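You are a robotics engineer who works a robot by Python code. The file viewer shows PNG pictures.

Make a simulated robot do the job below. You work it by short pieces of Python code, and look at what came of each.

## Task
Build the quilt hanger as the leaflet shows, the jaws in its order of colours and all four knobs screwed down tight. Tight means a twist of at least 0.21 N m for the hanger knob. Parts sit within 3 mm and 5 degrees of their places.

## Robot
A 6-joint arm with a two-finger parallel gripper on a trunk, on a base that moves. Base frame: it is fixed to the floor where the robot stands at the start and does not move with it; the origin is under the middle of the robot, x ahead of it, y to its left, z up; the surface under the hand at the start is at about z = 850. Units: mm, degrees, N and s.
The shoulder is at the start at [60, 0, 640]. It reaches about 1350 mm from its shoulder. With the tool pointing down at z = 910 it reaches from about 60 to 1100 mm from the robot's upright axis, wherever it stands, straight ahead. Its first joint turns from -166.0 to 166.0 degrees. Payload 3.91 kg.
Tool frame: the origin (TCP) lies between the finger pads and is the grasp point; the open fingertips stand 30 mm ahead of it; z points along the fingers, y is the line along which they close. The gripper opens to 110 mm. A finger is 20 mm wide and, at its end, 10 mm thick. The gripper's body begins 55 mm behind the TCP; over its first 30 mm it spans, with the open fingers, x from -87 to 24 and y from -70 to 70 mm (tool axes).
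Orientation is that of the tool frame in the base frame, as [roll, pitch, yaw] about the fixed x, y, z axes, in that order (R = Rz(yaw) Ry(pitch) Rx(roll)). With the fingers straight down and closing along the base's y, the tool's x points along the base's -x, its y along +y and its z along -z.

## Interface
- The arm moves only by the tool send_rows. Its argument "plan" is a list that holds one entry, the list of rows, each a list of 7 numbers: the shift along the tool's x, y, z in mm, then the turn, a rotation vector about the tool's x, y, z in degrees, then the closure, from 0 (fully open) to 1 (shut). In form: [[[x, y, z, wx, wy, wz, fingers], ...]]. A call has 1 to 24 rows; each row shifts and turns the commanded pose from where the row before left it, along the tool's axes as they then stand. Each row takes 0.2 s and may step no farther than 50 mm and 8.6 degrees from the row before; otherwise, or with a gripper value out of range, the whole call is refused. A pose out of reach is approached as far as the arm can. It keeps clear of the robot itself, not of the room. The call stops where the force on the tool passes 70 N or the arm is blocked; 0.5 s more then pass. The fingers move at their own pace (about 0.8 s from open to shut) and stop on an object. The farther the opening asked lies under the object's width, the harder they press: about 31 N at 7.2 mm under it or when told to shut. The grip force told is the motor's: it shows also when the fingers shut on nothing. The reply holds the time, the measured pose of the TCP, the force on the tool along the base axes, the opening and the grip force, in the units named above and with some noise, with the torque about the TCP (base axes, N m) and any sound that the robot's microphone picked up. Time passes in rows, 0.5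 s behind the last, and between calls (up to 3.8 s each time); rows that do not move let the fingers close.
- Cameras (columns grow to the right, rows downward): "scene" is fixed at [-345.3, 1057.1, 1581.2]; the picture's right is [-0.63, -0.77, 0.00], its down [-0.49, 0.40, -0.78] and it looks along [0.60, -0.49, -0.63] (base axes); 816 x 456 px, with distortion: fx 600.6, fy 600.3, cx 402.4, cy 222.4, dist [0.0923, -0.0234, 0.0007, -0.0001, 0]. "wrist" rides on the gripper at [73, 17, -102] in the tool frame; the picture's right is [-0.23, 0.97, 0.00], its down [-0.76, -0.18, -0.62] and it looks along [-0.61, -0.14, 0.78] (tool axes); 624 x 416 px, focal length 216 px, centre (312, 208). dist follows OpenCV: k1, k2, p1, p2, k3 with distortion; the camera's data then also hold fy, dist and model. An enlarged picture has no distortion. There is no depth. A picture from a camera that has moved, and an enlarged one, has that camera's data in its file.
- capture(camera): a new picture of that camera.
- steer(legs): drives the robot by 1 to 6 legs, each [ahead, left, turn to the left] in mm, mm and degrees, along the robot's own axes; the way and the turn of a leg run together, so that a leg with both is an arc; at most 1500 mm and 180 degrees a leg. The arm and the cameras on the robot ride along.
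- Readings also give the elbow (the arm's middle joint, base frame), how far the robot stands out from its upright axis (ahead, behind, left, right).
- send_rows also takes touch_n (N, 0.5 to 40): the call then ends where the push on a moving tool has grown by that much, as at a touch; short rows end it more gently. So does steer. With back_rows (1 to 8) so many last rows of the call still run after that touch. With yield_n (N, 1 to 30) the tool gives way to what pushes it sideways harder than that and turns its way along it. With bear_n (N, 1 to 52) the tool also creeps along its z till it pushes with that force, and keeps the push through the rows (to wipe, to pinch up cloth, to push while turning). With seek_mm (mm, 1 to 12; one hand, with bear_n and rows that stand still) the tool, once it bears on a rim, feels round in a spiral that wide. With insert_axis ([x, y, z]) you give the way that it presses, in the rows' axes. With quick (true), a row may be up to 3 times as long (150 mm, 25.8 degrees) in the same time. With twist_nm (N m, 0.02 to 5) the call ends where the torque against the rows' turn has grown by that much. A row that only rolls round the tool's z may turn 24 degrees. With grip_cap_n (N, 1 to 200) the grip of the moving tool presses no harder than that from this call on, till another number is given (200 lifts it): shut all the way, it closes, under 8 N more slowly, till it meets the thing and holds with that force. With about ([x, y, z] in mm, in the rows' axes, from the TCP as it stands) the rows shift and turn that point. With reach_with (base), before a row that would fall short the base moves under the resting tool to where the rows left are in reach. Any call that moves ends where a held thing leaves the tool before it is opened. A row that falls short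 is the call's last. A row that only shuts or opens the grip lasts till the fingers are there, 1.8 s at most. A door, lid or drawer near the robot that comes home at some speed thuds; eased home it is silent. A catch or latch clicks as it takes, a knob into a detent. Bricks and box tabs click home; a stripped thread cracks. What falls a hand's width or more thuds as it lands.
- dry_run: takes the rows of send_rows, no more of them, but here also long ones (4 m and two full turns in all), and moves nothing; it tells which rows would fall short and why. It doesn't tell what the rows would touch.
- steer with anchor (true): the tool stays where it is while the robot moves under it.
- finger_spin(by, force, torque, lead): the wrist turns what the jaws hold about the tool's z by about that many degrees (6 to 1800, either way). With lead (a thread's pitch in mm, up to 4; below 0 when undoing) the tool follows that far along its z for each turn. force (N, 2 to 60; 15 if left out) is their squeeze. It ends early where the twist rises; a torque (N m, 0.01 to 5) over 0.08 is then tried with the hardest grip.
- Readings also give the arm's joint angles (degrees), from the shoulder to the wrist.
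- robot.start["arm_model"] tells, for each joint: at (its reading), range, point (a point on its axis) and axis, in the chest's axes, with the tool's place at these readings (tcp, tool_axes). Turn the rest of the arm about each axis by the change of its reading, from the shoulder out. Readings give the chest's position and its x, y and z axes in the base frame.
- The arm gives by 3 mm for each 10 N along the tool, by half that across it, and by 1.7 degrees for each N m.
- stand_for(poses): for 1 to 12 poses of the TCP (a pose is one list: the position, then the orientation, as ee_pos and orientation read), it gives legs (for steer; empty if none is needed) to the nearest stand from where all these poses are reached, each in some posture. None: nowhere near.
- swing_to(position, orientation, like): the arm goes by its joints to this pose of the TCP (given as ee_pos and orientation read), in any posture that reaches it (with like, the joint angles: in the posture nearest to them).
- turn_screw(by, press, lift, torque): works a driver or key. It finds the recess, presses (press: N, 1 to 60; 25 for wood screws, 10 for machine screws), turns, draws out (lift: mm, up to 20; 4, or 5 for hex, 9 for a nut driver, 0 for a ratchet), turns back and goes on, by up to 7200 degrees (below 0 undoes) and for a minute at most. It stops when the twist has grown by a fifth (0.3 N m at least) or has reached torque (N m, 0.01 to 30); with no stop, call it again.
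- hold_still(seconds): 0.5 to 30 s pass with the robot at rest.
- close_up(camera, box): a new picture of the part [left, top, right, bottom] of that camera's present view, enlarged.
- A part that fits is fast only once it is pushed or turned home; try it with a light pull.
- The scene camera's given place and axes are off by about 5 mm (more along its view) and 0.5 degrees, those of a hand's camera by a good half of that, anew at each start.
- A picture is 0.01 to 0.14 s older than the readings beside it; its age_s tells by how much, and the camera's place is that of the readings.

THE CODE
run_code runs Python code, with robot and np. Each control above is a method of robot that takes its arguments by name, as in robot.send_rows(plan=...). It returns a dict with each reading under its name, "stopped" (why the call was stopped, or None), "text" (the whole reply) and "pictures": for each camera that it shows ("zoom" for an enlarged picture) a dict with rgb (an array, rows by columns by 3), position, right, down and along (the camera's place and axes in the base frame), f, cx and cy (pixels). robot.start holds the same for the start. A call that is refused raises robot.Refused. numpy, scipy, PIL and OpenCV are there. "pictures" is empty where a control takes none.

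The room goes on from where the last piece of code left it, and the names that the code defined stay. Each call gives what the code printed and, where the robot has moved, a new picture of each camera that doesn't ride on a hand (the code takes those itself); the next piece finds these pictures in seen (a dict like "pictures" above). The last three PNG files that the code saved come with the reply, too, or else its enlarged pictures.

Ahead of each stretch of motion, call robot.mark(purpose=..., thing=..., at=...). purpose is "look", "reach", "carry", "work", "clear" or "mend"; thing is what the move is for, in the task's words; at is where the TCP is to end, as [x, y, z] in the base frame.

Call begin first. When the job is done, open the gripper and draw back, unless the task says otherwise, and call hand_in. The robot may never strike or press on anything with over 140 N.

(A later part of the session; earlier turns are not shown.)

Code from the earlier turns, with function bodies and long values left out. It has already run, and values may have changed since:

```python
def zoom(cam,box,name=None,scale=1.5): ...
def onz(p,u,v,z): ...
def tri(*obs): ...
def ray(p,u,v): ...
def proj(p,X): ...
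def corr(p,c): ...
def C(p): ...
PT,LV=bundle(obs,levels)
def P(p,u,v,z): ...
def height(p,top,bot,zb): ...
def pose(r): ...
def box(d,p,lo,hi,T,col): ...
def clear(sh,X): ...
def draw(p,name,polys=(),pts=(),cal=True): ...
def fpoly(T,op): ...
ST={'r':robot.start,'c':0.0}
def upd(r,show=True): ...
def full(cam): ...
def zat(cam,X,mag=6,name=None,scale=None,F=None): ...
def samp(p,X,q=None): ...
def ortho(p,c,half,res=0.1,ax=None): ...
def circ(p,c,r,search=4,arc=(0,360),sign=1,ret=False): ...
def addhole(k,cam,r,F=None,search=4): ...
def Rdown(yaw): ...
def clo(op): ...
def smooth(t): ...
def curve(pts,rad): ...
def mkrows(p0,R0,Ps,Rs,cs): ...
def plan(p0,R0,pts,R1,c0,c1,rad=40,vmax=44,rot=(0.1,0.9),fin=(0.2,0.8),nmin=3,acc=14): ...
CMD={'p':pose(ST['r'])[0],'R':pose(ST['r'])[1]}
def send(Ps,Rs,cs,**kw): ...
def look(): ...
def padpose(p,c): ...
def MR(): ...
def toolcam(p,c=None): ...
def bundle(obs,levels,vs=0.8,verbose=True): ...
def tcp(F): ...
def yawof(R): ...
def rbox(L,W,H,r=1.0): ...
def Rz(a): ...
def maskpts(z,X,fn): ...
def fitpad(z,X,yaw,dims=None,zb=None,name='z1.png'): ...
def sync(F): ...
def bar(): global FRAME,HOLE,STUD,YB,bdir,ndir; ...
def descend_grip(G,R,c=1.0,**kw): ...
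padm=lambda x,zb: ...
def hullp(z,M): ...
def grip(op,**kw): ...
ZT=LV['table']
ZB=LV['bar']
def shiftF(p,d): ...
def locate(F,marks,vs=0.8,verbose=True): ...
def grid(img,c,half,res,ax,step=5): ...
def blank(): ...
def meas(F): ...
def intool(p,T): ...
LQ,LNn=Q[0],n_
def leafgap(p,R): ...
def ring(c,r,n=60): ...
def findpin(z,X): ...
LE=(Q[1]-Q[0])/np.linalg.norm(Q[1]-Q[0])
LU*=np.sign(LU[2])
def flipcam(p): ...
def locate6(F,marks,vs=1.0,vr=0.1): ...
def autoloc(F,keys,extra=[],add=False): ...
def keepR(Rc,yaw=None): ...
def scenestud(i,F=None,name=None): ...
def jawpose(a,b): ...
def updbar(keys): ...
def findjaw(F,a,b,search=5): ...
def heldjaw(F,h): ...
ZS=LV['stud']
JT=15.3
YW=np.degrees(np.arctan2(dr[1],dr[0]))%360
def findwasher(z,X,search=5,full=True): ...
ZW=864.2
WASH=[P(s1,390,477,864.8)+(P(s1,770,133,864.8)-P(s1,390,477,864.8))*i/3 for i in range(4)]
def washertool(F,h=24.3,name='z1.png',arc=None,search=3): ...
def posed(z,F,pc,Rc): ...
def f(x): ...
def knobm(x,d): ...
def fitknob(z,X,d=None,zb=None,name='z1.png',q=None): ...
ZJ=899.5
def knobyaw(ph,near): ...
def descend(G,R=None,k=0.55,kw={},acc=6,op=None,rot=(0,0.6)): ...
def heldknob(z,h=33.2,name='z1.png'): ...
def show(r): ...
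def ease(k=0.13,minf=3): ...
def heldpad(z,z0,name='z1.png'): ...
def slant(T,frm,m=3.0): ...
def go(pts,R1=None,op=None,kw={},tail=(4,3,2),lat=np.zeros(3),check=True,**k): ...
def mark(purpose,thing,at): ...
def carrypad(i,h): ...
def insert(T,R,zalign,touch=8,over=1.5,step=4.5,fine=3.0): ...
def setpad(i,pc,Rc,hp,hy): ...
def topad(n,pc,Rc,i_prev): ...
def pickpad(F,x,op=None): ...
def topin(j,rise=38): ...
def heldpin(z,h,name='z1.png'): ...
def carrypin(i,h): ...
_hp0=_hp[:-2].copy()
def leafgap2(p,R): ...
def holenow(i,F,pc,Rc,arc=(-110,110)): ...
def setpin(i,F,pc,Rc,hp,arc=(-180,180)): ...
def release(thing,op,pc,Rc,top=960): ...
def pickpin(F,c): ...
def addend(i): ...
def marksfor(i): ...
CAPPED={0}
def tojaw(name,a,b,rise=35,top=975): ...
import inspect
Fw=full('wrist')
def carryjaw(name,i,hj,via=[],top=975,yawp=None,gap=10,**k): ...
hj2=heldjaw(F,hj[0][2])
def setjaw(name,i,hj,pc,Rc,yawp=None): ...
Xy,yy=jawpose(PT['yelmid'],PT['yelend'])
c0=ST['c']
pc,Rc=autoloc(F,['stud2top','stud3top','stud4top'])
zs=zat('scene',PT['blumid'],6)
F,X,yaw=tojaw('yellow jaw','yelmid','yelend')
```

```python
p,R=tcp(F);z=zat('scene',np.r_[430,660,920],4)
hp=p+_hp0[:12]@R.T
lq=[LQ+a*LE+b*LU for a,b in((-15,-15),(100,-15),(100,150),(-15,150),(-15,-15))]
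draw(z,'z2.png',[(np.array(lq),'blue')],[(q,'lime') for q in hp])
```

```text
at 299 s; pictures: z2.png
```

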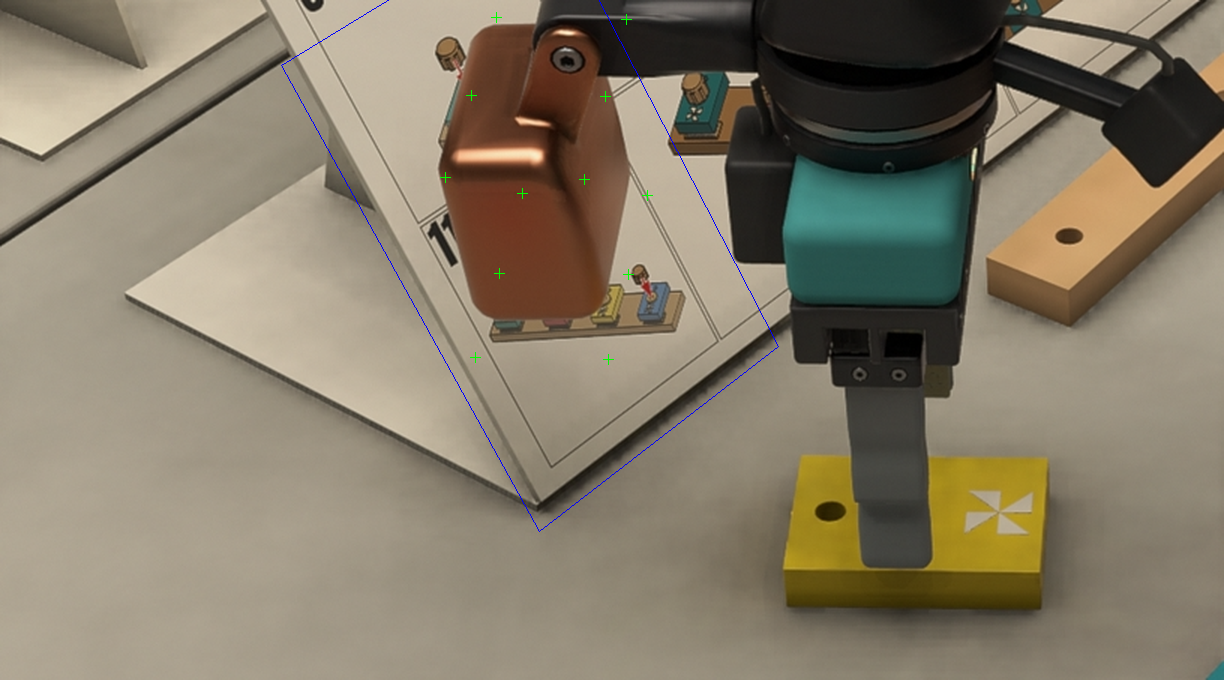

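```python
sync(F)
G=np.r_[X[:2],ZT+36]
mark('reach','yellow jaw',G)
r=descend(G,Rdown(yaw),kw=dict(touch_n=3))
print(r['stopped'],leafgap2(*pose(r)))
```

```text
t 300.3 pos [362.9, 600.8, 884.6] ori [179.8, 0.1, -129.9] F [-0.1, 0.5, 0.4] T [0.02, -0.01, 0.02] op 70.0 gf 0.0 stop: None
  rows 5 meas-cmd [0.98 1.76 0.02] [ 0.2   0.09 -0.21]
   ["joints allow a turn about the tool's z of: [180.0, -150.0]"]
None 22.657645562647783
at 300 s; pictures: scene
```

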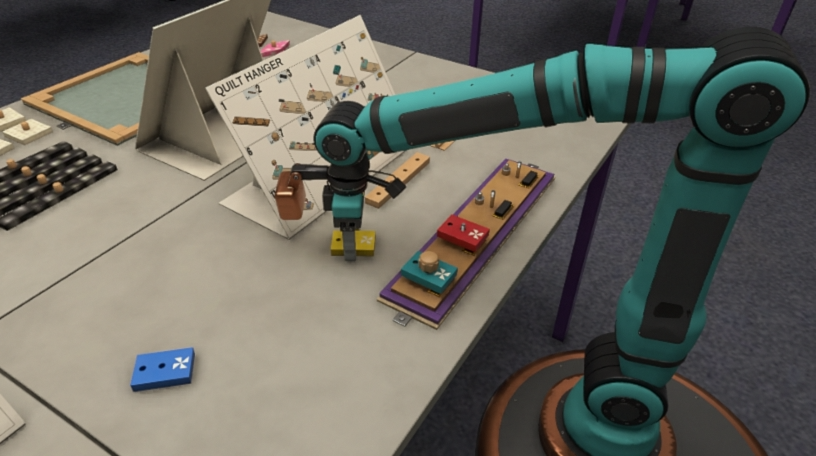

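```python
r=grip(45)
F=look();print(meas(F)[0],CMD['p'])
hj=heldjaw(F,meas(F)[0][2]-LV['jaw'])
assert 51<r['opening']<55 and abs(hj[0][1]-hj[1][1])<0.4
F,T=carryjaw('yellow jaw',2,hj,rot=(0.3,0.85))
keys=[k for k in marksfor(2) if k not in('stud3top','end1')]
pc,Rc=autoloc(F,keys)
print(pc,pc-CMD['p'],T,yawof(Rc))
hj2=heldjaw(F,hj[0][2])
zat('wrist',STUD[2]*[1,1,0]+[0,0,ZS],2,'z1.png',F=F)
```

```text
t 300.9 pos [361.5, 599.2, 883.6] ori [179.8, 0.0, -129.9] F [0.0, -0.2, 1.2] T [0.01, -0.04, 0.0] op 53.0 gf 25.0 stop: None
  rows 1 meas-cmd [-0.42  0.16 -0.98] [ 0.13  0.15 -0.21]
   ['mean force: [0.3, 0.1, -0.18]', "joints allow a turn about the tool's z of: [180.0, -150.0]"]
  mount [  73.6    15.73 -102.45] [-0.17 -0.14 -0.18]
[361.83 598.61 883.77] [361.92 599.04 884.58]
held jaw [-0.04 -0.26 19.88] [-26.09  -0.18  19.88] (np.float64(4.901474907542357), 0.04118471590582162) (np.float64(4.864811327371685), 0.03604106375002436) 26.055916177808715
  leaflet gap 27 rows 15
t 305.2 pos [268.9, 340.9, 953.2] ori [179.6, 0.3, -161.7] F [-0.3, 0.2, 0.1] T [0.01, 0.01, 0.01] op 53.0 gf 25.0 stop: None
  rows 15 meas-cmd [ 0.27  2.35 -2.71] [ 0.47 -0.16  0.11]
   ["joints allow a turn about the tool's z of: [180.0, -160.0]"]
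  mount [  72.87   15.72 -101.78] [-0.25  0.04  0.12]
    stud2top [0.38 1.55] 2.99 0.008 True
    stud4top [0.21 1.43] 2.97 0.008 True
    end2 [0.19 2.48] 4.93 0.042 True
  locate [-0.26 -1.28 -0.08 -0.06 -0.    0.01] res [  1.5  -1.3   0.2   0.2 -14.5   1.2]
[268.98 338.36 952.44] [ 0.35 -0.19 -3.47] [266.51 335.71 918.8 ] 198.21993240655252
held jaw [-0.08 -0.18 19.88] [-26.09  -0.15  19.88] (np.float64(4.844702848919482), 0.03800237404275464) (np.float64(4.837730474513228), 0.03982267437837983) 26.007996805334145
at 305 s; pictures: scene, z1.png
```

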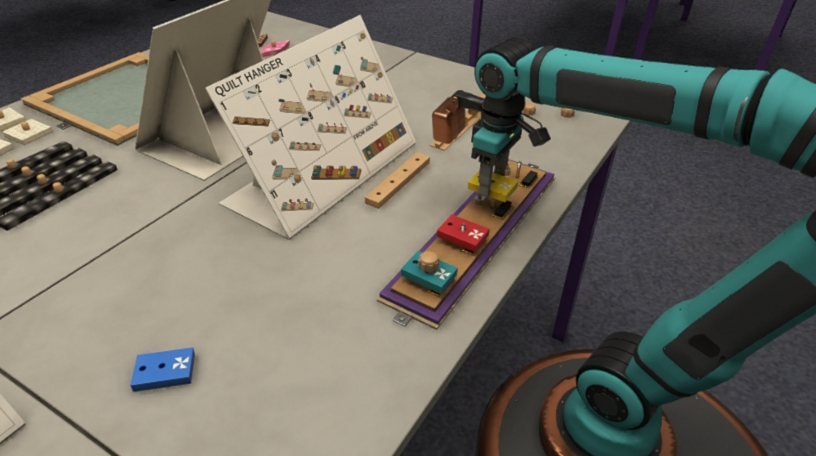

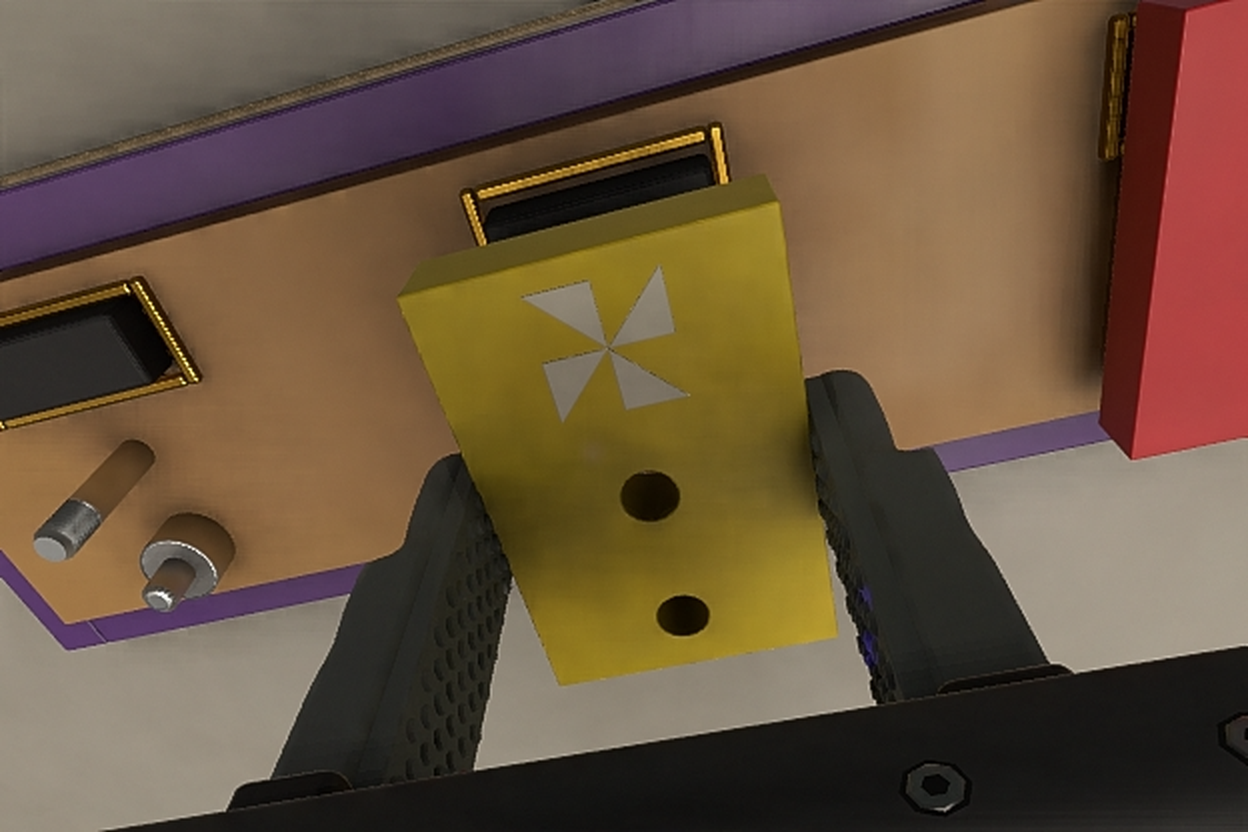

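```python
pc,Rc=autoloc(F,['stud2top','stud4top']);print(pc)
F,pc,Rc,T=setjaw('yellow jaw',2,hj2,pc,Rc)
pc,Rc=autoloc(F,['stud2top','stud3top','stud4top']);print(pc,pc-T)
```

```text
stud2top [0.38 1.55] 2.99 0.007 True
    stud4top [0.21 1.43] 2.97 0.004 True
  locate [-0.3  -1.3  -0.05 -0.05 -0.    0.02] res [-0.1 -0.1 -0.   0.1]
[268.94 338.37 952.47]
t 308.6 pos [267.0, 336.3, 920.1] ori [179.6, 0.3, -161.7] F [-0.4, 0.0, -0.1] T [-0.02, -0.02, 0.0] op 53.0 gf 24.5 stop: stopped in row 13: the force on the tool changed by as much as was asked; the commanded pose now lies on the row's line, as far along as the tool got
  rows 13 meas-cmd [0.52 0.91 4.3 ] [-0.01 -0.11  0.11]
   ["joints allow a turn about the tool's z of: [180.0, -160.0]", "stopped in row 13: the force on the tool changed by as much as was asked; the commanded pose now lies on the row's line, as far along as the tool got"]
[266.48 335.39 918.8 ]
  mount [  72.74   17.36 -101.86] [-0.16 -0.1   0.03]
    stud2top [0.23 1.74] 2.98 0.005 True
    stud3top [0.27 1.91] 2.98 0.039 True
    stud4top [0.27 2.19] 2.97 0.034 True
    end2 [0.09 2.86] 4.92 0.054 True
  locate [-0.35 -1.74  0.18 -0.05  0.02 -0.07] res [  1.5  -0.3   0.1  -0.1   0.    0.1 -18.7   0.4]
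[266.84 334.86 919.88] [ 0.37 -0.53  1.08] stopped in row 13: the force on the tool changed by as much as was asked; the commanded pose now lies on the row's line, as far along as the tool got
    stud2top [0.23 1.74] 2.98 0.005 True
    stud3top [0.28 1.91] 2.98 0.035 True
    stud4top [0.26 2.19] 2.98 0.033 True
  locate [-0.39 -1.81  0.18 -0.02  0.   -0.06] res [-0.   0.1  0.  -0.2 -0.1  0. ]
[266.83 334.84 919.91] [ 0.35 -0.54  1.11]
at 309 s; pictures: scene, z1.png
```

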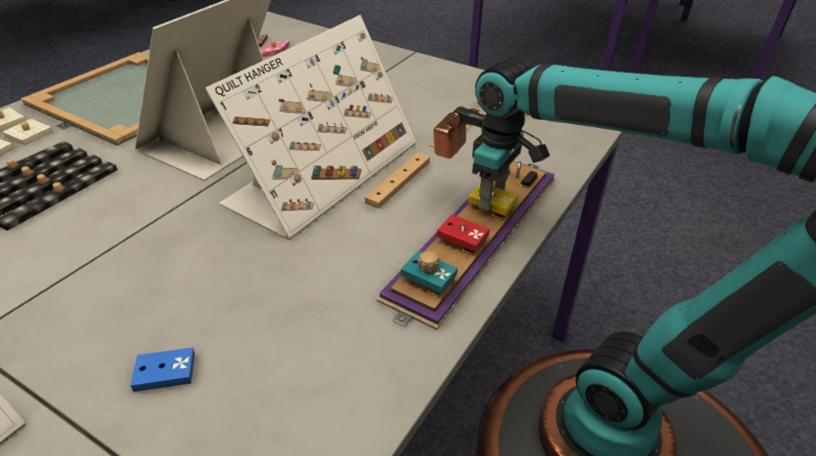

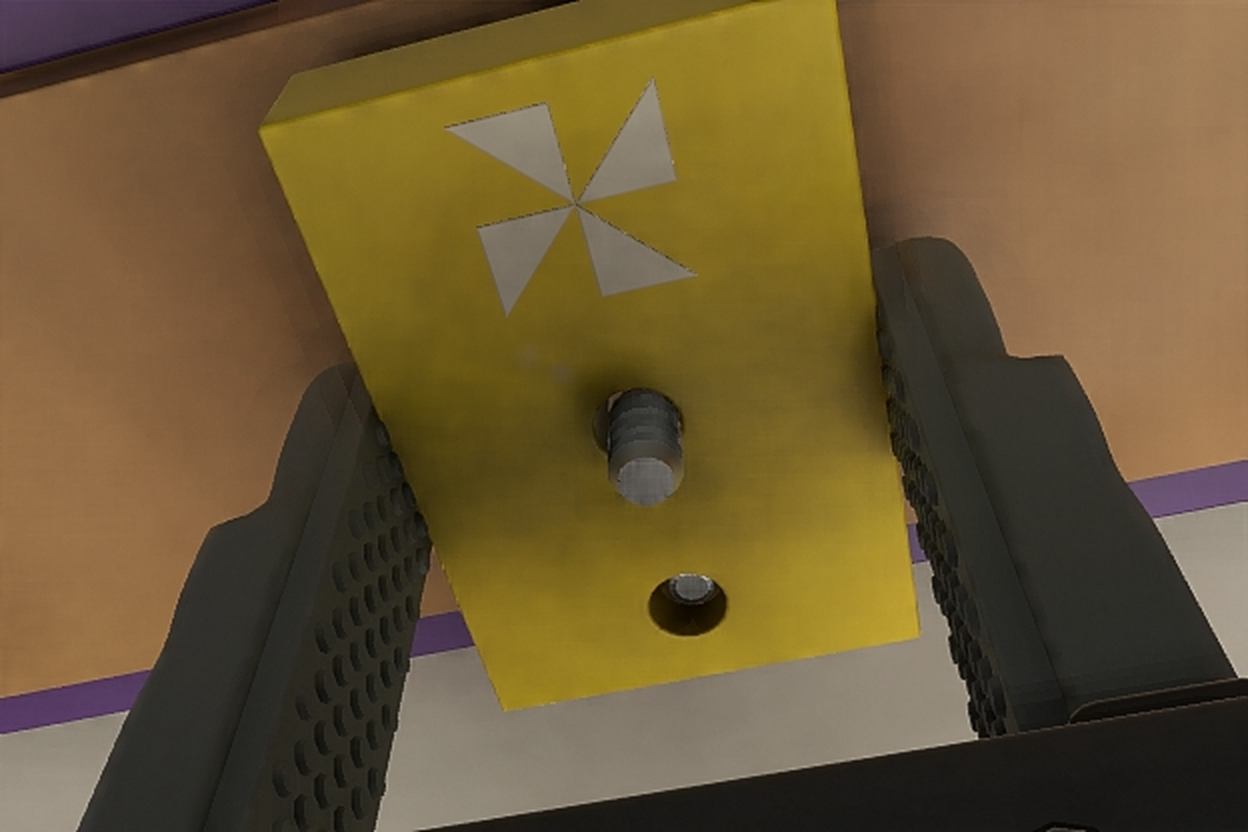

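```python
release('yellow jaw',66,pc,Rc)
F,X,yaw=tojaw('blue jaw','blumid','bluend')
print(X,yaw)
ZJ=900.0
for i in(0,1,2): addend(i)
zat('scene',np.r_[STUD[1][:2],ZJ],4,'z2.png')
```

```text
t 309.2 pos [267.9, 336.7, 919.4] ori [179.6, 0.2, -161.7] F [0.2, -0.8, -0.9] T [0.01, 0.02, 0.01] op 65.9 gf 0.0 stop: None
  rows 1 meas-cmd [ 1.07  1.86 -0.51] [-0.03  0.14  0.05]
   ['mean force: [0.1, -0.28, -0.09]', "joints allow a turn about the tool's z of: [180.0, -160.0]"]
  leaflet gap 116 rows 23
t 314.6 pos [310.7, 978.1, 908.5] ori [179.9, -0.4, -119.6] F [0.2, -1.0, 0.3] T [0.01, 0.0, 0.02] op 69.1 gf 0.0 stop: None
  rows 23 meas-cmd [ 2.83  3.53 -2.08] [-0.3   0.28 -0.06]
   ["joints allow a turn about the tool's z of: [170.0, -170.0]"]
  mount [  75.24   17.77 -103.45] [-0.21 -0.01  0.13]
[ 1.03  1.87 -0.99] 240.45675803248713
jaw (array([305.37, 974.09, 863.9 ]), np.float64(4.970156047713318), 0.053667532195996515) (array([318.26, 996.78, 863.9 ]), np.float64(4.902393012395466), 0.03730988521301981) 26.08497236001695
[305.37 974.09 863.9 ] 240.4001430327689
end1 [-0.89  0.17  0.  ] 4.829841348834341 0.03977947382063629
end2 [-0.46  0.93  0.  ] 4.797343361886923 0.02673126865133746
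end3 [ 0.07 -0.39  0.  ] 4.756147511686382 0.03983675704613532
at 315 s; pictures: scene, z1.png, z2.png
```

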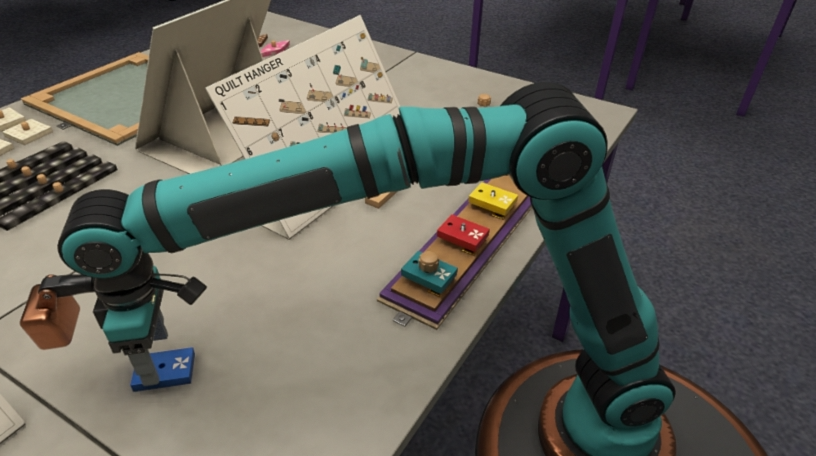

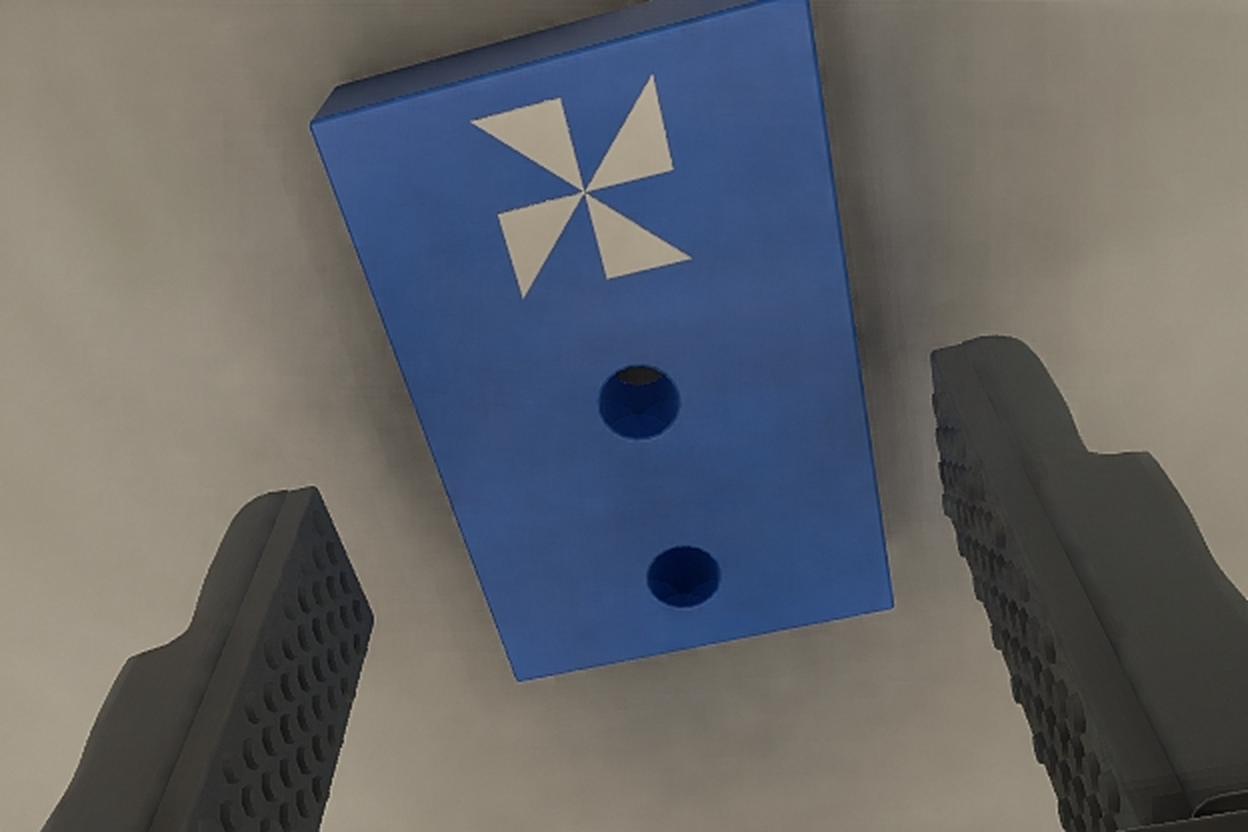

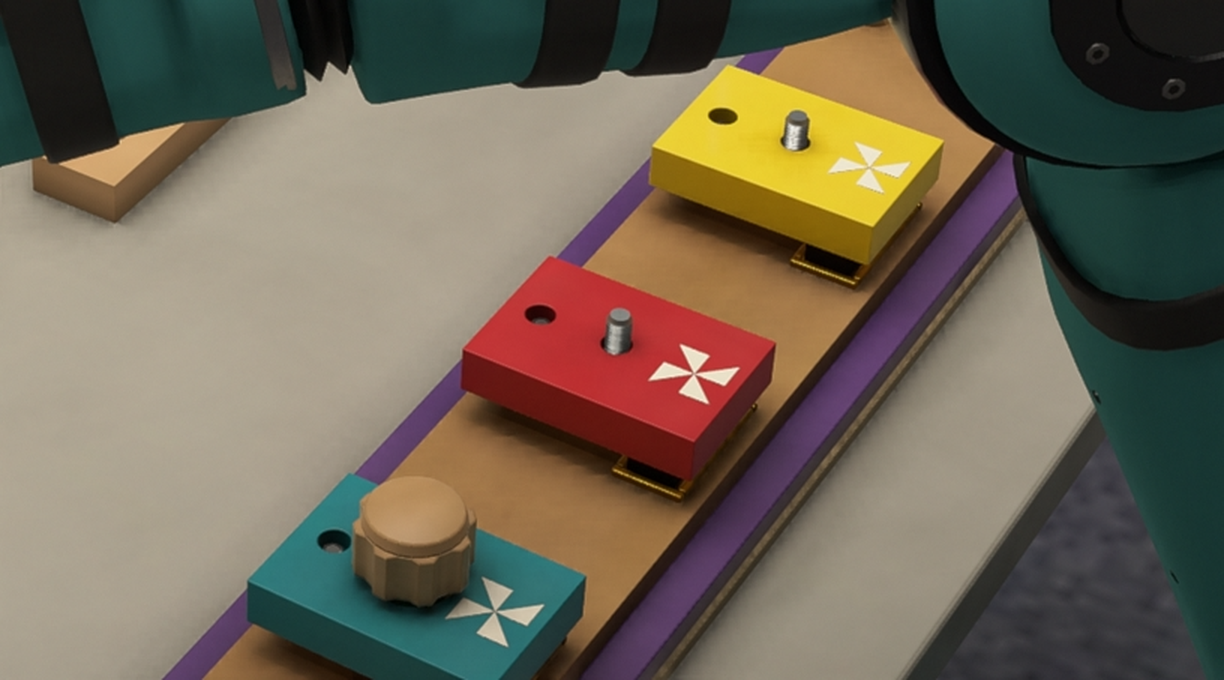

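```python
sync(F)
G=np.r_[X[:2],ZT+36.5]
mark('reach','blue jaw',G)
r=descend(G,Rdown(yaw),kw=dict(touch_n=3))
print(r['stopped'])
```

```text
t 316.2 pos [305.9, 973.9, 884.5] ori [180.0, 0.0, -119.6] F [0.1, -0.2, -0.1] T [0.02, -0.02, -0.01] op 69.1 gf 0.0 stop: None
  rows 4 meas-cmd [ 0.53 -0.19 -0.58] [ 0. -0. -0.]
   ["joints allow a turn about the tool's z of: [170.0, -170.0]"]
None
at 316 s; pictures: scene
```

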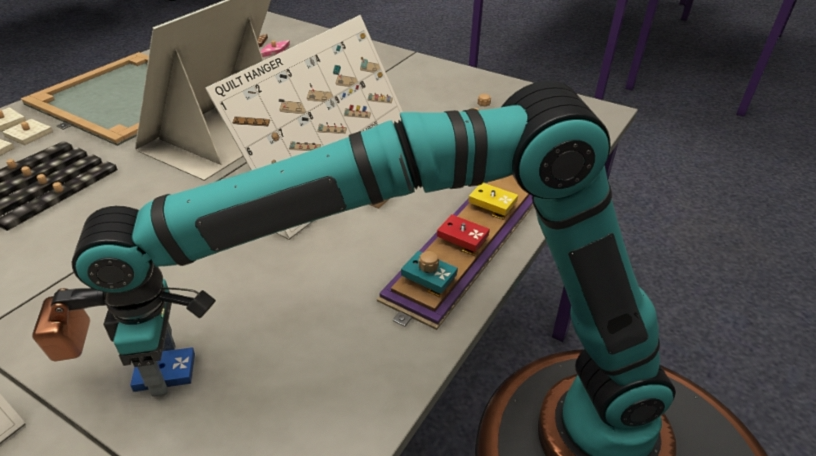

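```python
r=grip(45)
F=look();print(meas(F)[0],CMD['p'])
hj=heldjaw(F,meas(F)[0][2]-LV['jaw'])
assert 51<r['opening']<55 and abs(hj[0][1]-hj[1][1])<0.4
F,T=carryjaw('blue jaw',3,hj,vmax=49,acc=16,gap=11)
pc,Rc=autoloc(F,['stud2top','stud3top','end2','end3'])
print(pc,pc-CMD['p'],T,yawof(Rc))
hj2=heldjaw(F,hj[0][2])
zat('wrist',STUD[3]*[1,1,0]+[0,0,ZS],1.5,'z1.png',F=F)
zat('scene',STUD[3]*[1,1,0]+[0,0,ZS],8,'z2.png')
```

```text
t 317.2 pos [306.4, 974.1, 884.2] ori [180.0, 0.3, -119.7] F [-0.5, -0.1, 0.3] T [0.01, 0.0, 0.02] op 52.7 gf 30.7 stop: None
  rows 1 meas-cmd [ 1.03  0.01 -0.88] [ 0.26 -0.15 -0.1 ]
   ['mean force: [0.05, -0.02, 0.04]', "joints allow a turn about the tool's z of: [170.0, -170.0]"]
  mount [  75.33   16.36 -103.4 ] [-0.25  0.07  0.02]
[305.83 972.52 884.79] [305.37 974.09 885.08]
held jaw [-1.78 -0.26 20.9 ] [-27.86  -0.19  20.9 ] (np.float64(4.96082565848091), 0.04916598311908649) (np.float64(4.903263224685361), 0.03913229391948603) 26.077036476889827
  leaflet gap 103 rows 23
t 323.0 pos [305.1, 223.0, 953.5] ori [179.8, 0.1, -161.7] F [0.1, -0.2, -1.1] T [-0.01, 0.01, 0.04] op 52.7 gf 30.6 stop: None
  rows 23 meas-cmd [-0.2   0.04 -4.43] [ 0.22 -0.03  0.11]
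   ["joints allow a turn about the tool's z of: [200.0, -140.0]"]
  mount [  72.4    16.57 -103.47] [-0.12  0.09  0.1 ]
    stud3top [0.63 1.3 ] 2.99 0.005 True
    end3 [0.79 1.18] 4.81 0.064 True
  locate [-0.29 -0.33 -1.07 -0.01  0.    0.03] res [-0.8 -0.1  0.9  0.1]
[305.31 222.25 953.43] [ 0.01 -0.7  -4.5 ] [302.38 220.96 919.82] 198.2657876995174
held jaw [-1.87 -0.23 20.9 ] [-27.91  -0.16  20.9 ] (np.float64(4.889513321085057), 0.04334443217824102) (np.float64(4.839392690036344), 0.04029171933223363) 26.038716617618455
at 323 s; pictures: scene, z1.png, z2.png
```

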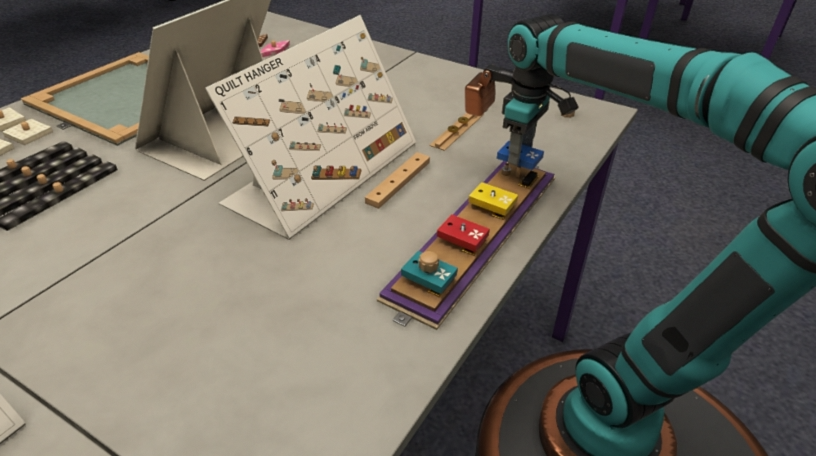

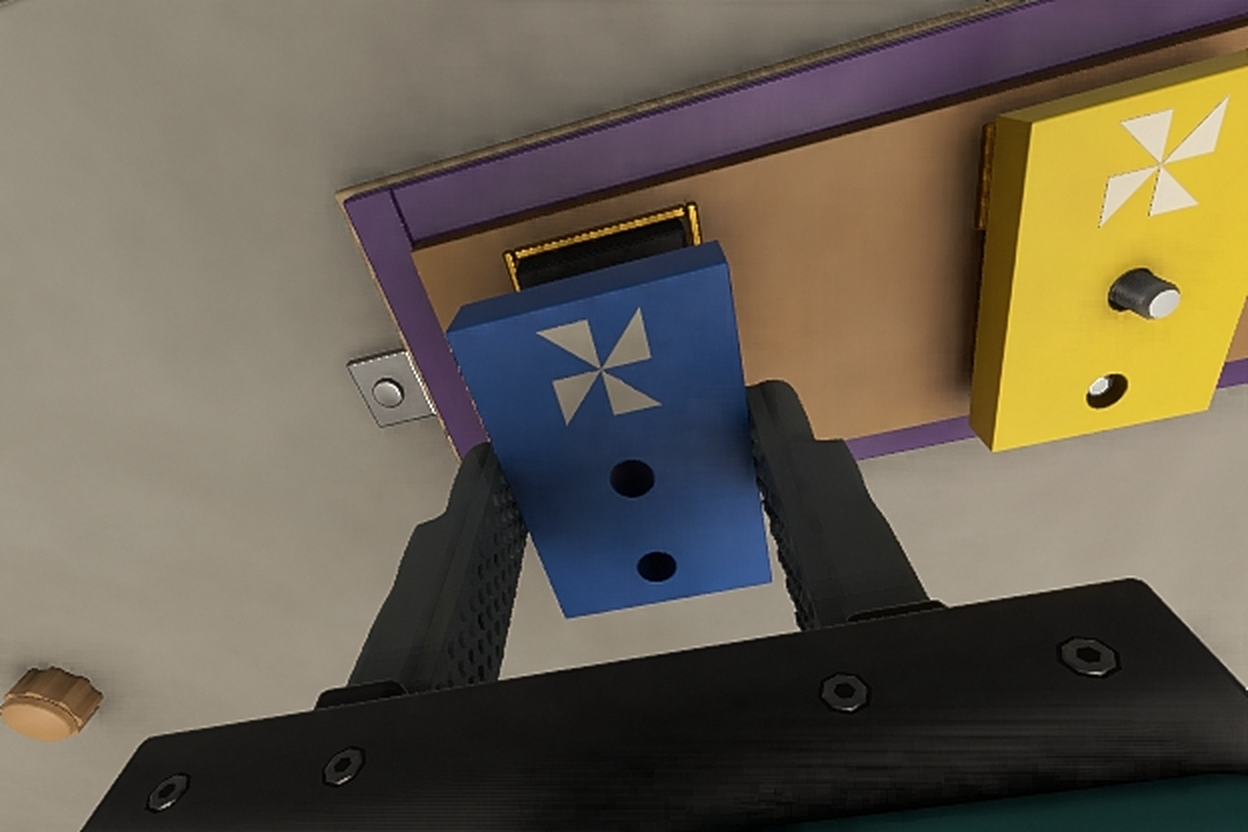

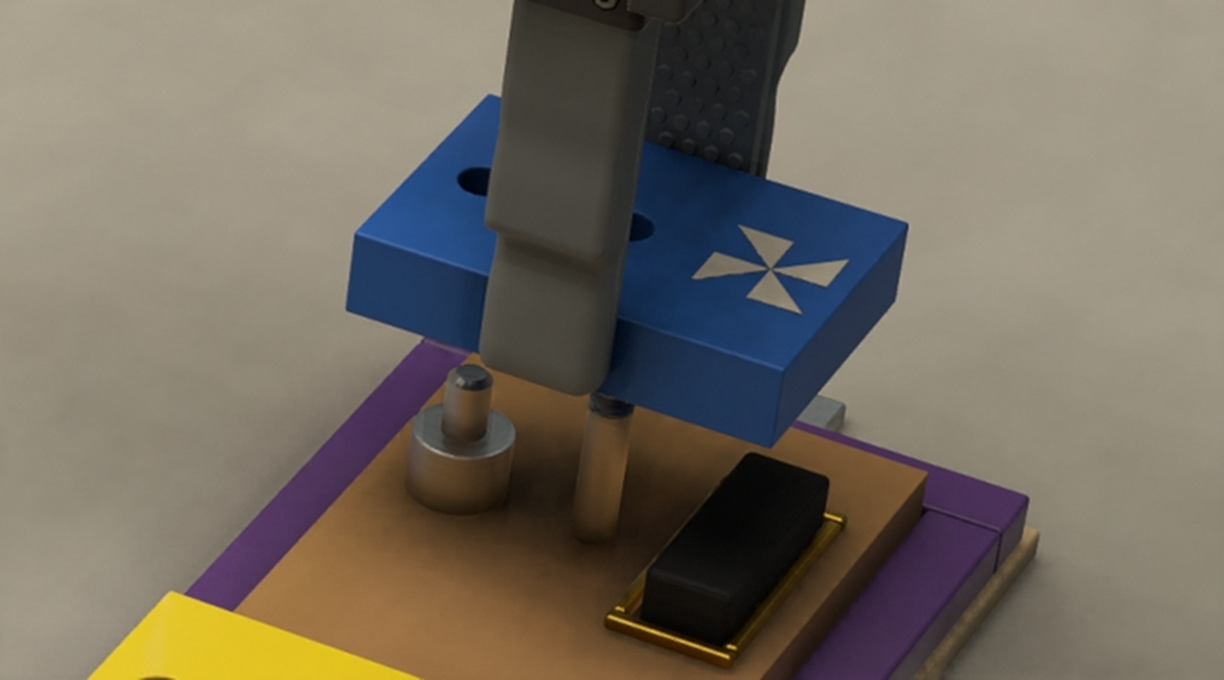

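```python
def jawov(pc,Rc,hj,name='z2.png',mag=10):
    m=pc+Rc@hj[0];e=pc+Rc@hj[1];u=(e-m)/np.linalg.norm(e-m);v=np.cross([0,0,1],u)
    z=zat('scene',m,mag)
    cs=[m+a*38.8*u+b*26.75*v for a,b in((1,1),(1,-1),(-1,-1),(-1,1),(1,1))]
    draw(z,name,[(np.array(cs),'red'),(ring(m,4.85),'red'),(ring(e,4.85),'red')],[(m-26.0*u,'red')])
    return z,m,u
z,m,u=jawov(pc,Rc,hj2)
z2=zat('wrist',PT['barc4'],6,F=F);draw(posed(z2,F,pc,Rc),'z1.png',pts=[(PT['barc4'],'red')],cal=False)
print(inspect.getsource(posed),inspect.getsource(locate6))
```

```text
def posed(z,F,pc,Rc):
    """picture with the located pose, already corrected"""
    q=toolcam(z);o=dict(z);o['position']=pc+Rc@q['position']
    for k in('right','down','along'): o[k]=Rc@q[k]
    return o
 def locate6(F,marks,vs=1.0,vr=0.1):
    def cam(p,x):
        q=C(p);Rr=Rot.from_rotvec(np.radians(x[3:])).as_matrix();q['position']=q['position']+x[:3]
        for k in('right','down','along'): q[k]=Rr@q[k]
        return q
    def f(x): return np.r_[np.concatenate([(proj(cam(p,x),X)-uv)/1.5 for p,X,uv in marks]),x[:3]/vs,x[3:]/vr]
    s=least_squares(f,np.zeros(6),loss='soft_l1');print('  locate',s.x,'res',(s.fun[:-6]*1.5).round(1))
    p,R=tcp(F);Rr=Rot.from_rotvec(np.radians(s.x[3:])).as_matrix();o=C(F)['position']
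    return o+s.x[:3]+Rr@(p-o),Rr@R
at 323 s; pictures: z2.png, z1.png
```

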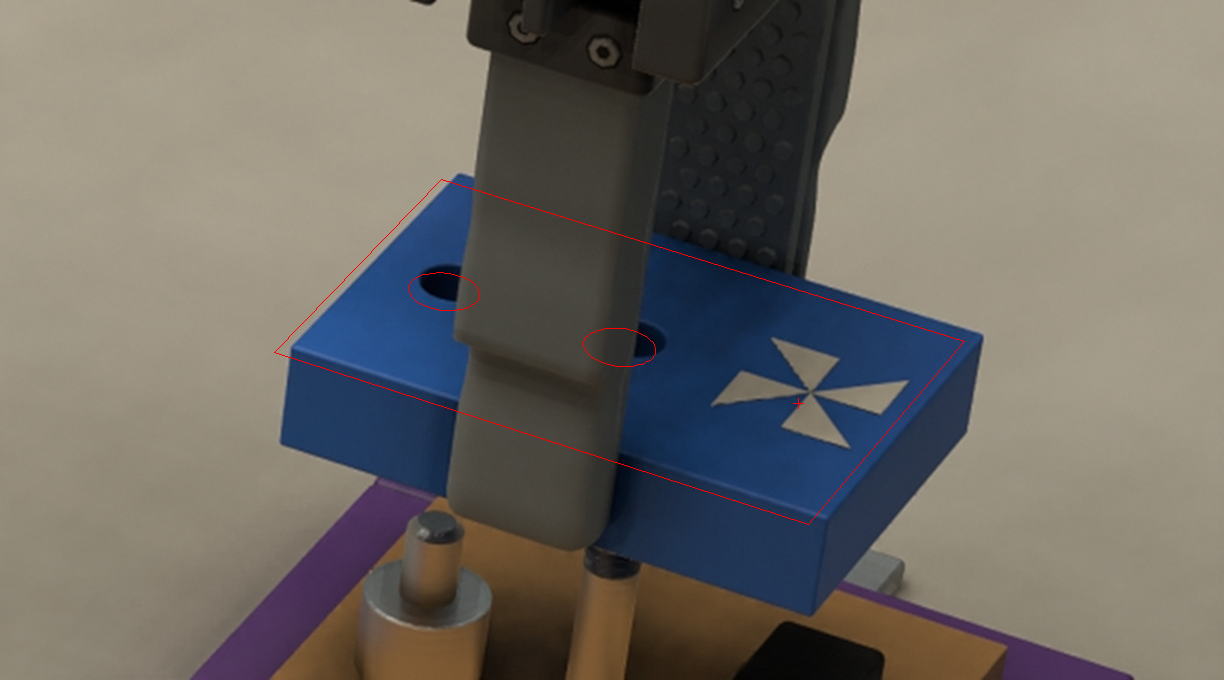

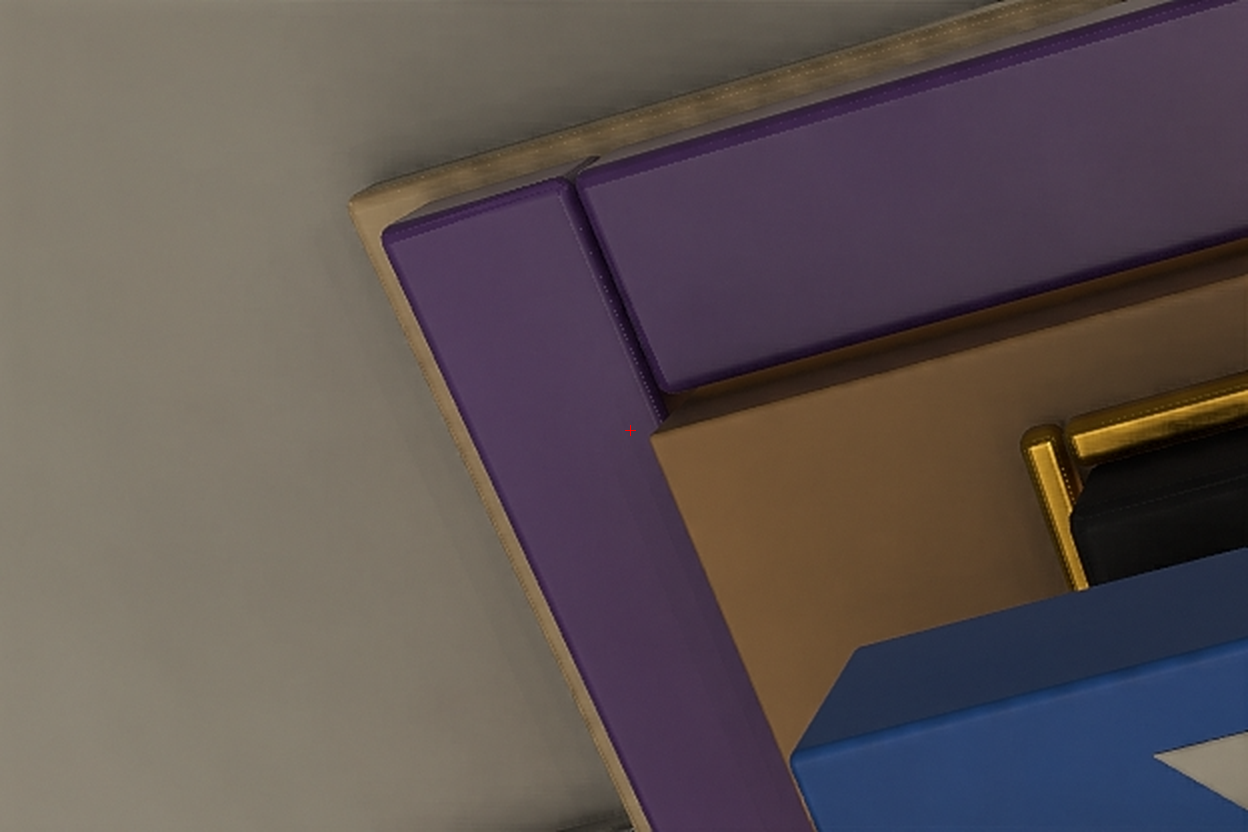

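```python
ex=[(z2,PT['barc4'],np.array([650.5,435.5]))]
pc,Rc=autoloc(F,['stud3top','end3'],extra=ex);print(pc)
z,m,u=jawov(pc,Rc,hj2)
```

```text
stud3top [0.63 1.3 ] 2.99 0.004 True
    end3 [0.79 1.18] 4.81 0.072 True
  locate [-0.62 -1.21  0.05 -0.02  0.04 -0.01] res [-0.3 -0.2 -1.2  1.1  2.4 -1. ]
[304.91 221.3  954.5 ]
at 323 s; pictures: z2.png
```

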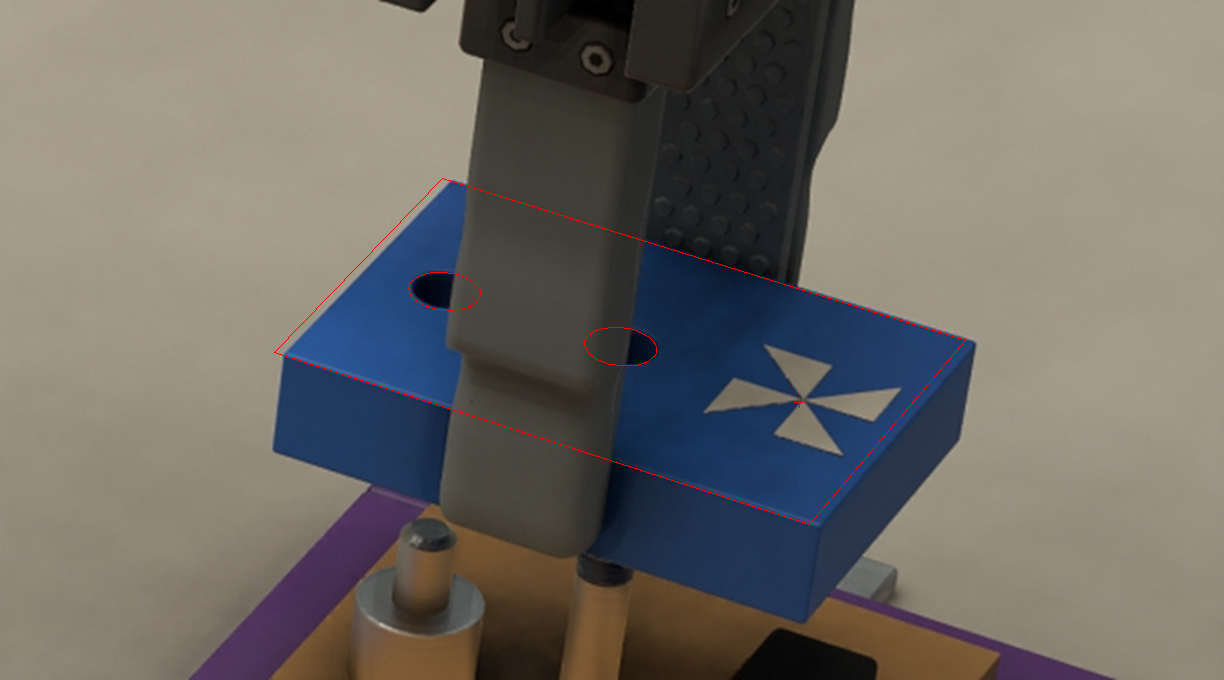

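```python
F,pc,Rc,T=setjaw('blue jaw',3,hj2,pc+[-0.15,-0.15,0],Rc)
```

```text
t 325.9 pos [304.3, 221.5, 920.3] ori [179.8, 0.1, -161.7] F [-2.0, 0.2, 3.6] T [0.01, -0.04, -0.02] op 52.7 gf 30.8 stop: None
  rows 13 meas-cmd [1.93 0.67 3.48] [ 0.09 -0.16  0.11]
   ["joints allow a turn about the tool's z of: [200.0, -140.0]"]
[302.37 220.83 919.82]
  mount [  73.89   17.48 -102.07] [-0.15  0.07  0.  ]
    stud3top [-1.08  0.37] 2.96 0.006 True
    stud4top [-1.02  1.2 ] 2.96 0.035 True
    end3 [-1.1   0.22] 4.79 0.046 True
  locate [ 0.67 -1.32  0.52  0.09  0.   -0.05] res [-1.   1.4 -0.5 -0.5  3.7 -0.7]
[303.79 220.41 920.46] [ 1.42 -0.42  0.64] None
at 326 s; pictures: scene, z1.png
```

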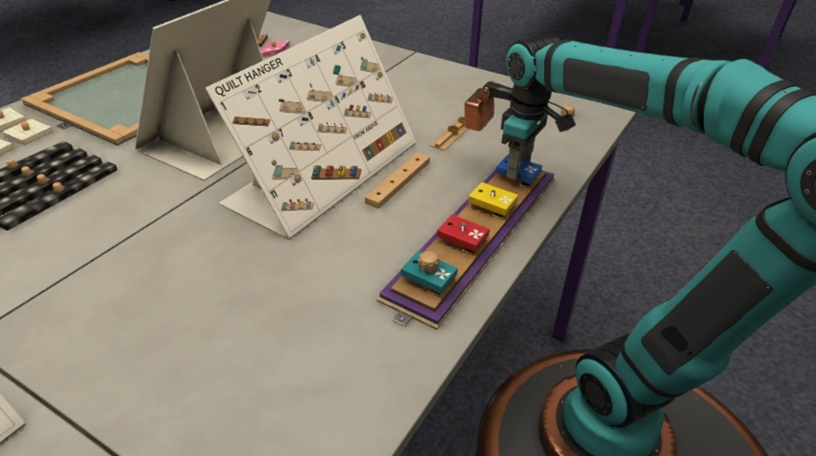

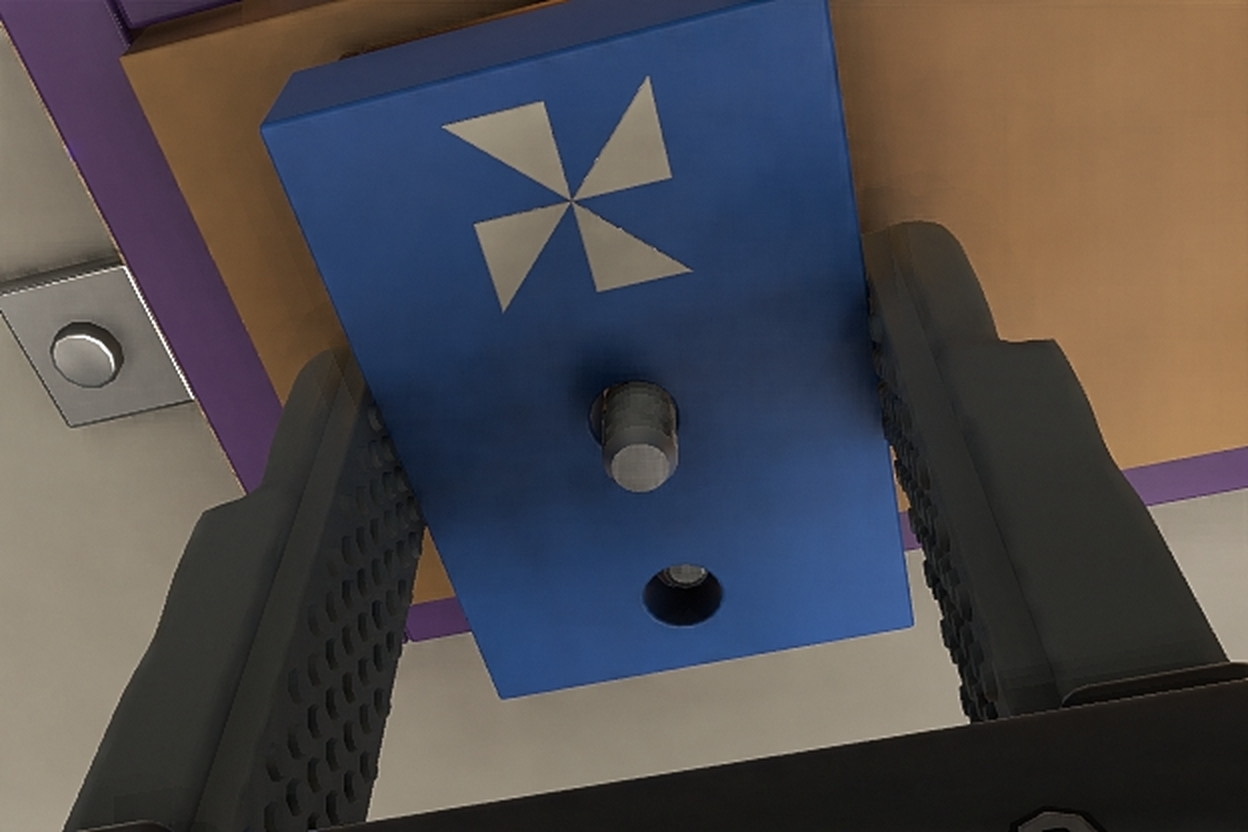

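```python
z=zat('scene',WASH[2],8,'z1.png')
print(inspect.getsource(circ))
for w in WASH[1:]:
    print(w,leafgap2(np.r_[w[:2],ZW+24],Rdown(YW)))
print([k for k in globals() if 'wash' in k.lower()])
print(Fw is F, LV)
```

```text
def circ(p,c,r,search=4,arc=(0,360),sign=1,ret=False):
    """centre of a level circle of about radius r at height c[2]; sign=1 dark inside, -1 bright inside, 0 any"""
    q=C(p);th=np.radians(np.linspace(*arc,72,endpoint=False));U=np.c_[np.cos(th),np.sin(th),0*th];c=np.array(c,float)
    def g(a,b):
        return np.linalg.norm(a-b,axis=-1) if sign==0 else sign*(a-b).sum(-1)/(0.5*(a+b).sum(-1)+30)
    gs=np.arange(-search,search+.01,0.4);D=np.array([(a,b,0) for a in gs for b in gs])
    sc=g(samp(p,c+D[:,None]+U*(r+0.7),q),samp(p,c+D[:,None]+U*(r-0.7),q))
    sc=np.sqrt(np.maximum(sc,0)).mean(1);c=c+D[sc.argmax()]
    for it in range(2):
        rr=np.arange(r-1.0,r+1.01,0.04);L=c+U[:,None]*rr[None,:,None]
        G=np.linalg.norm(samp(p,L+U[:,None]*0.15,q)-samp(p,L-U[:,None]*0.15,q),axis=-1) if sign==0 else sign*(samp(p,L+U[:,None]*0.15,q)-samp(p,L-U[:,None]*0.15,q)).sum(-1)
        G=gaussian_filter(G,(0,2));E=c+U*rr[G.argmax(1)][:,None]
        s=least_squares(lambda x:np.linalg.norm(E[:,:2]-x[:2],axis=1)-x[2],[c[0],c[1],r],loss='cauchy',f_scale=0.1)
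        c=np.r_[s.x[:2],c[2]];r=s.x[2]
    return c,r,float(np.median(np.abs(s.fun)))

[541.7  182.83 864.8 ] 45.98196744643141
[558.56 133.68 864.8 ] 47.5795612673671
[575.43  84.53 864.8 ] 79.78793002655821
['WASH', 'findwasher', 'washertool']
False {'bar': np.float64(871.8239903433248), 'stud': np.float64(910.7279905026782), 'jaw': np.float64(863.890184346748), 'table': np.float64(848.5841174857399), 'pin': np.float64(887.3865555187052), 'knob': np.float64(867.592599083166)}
at 326 s; pictures: z1.png
```

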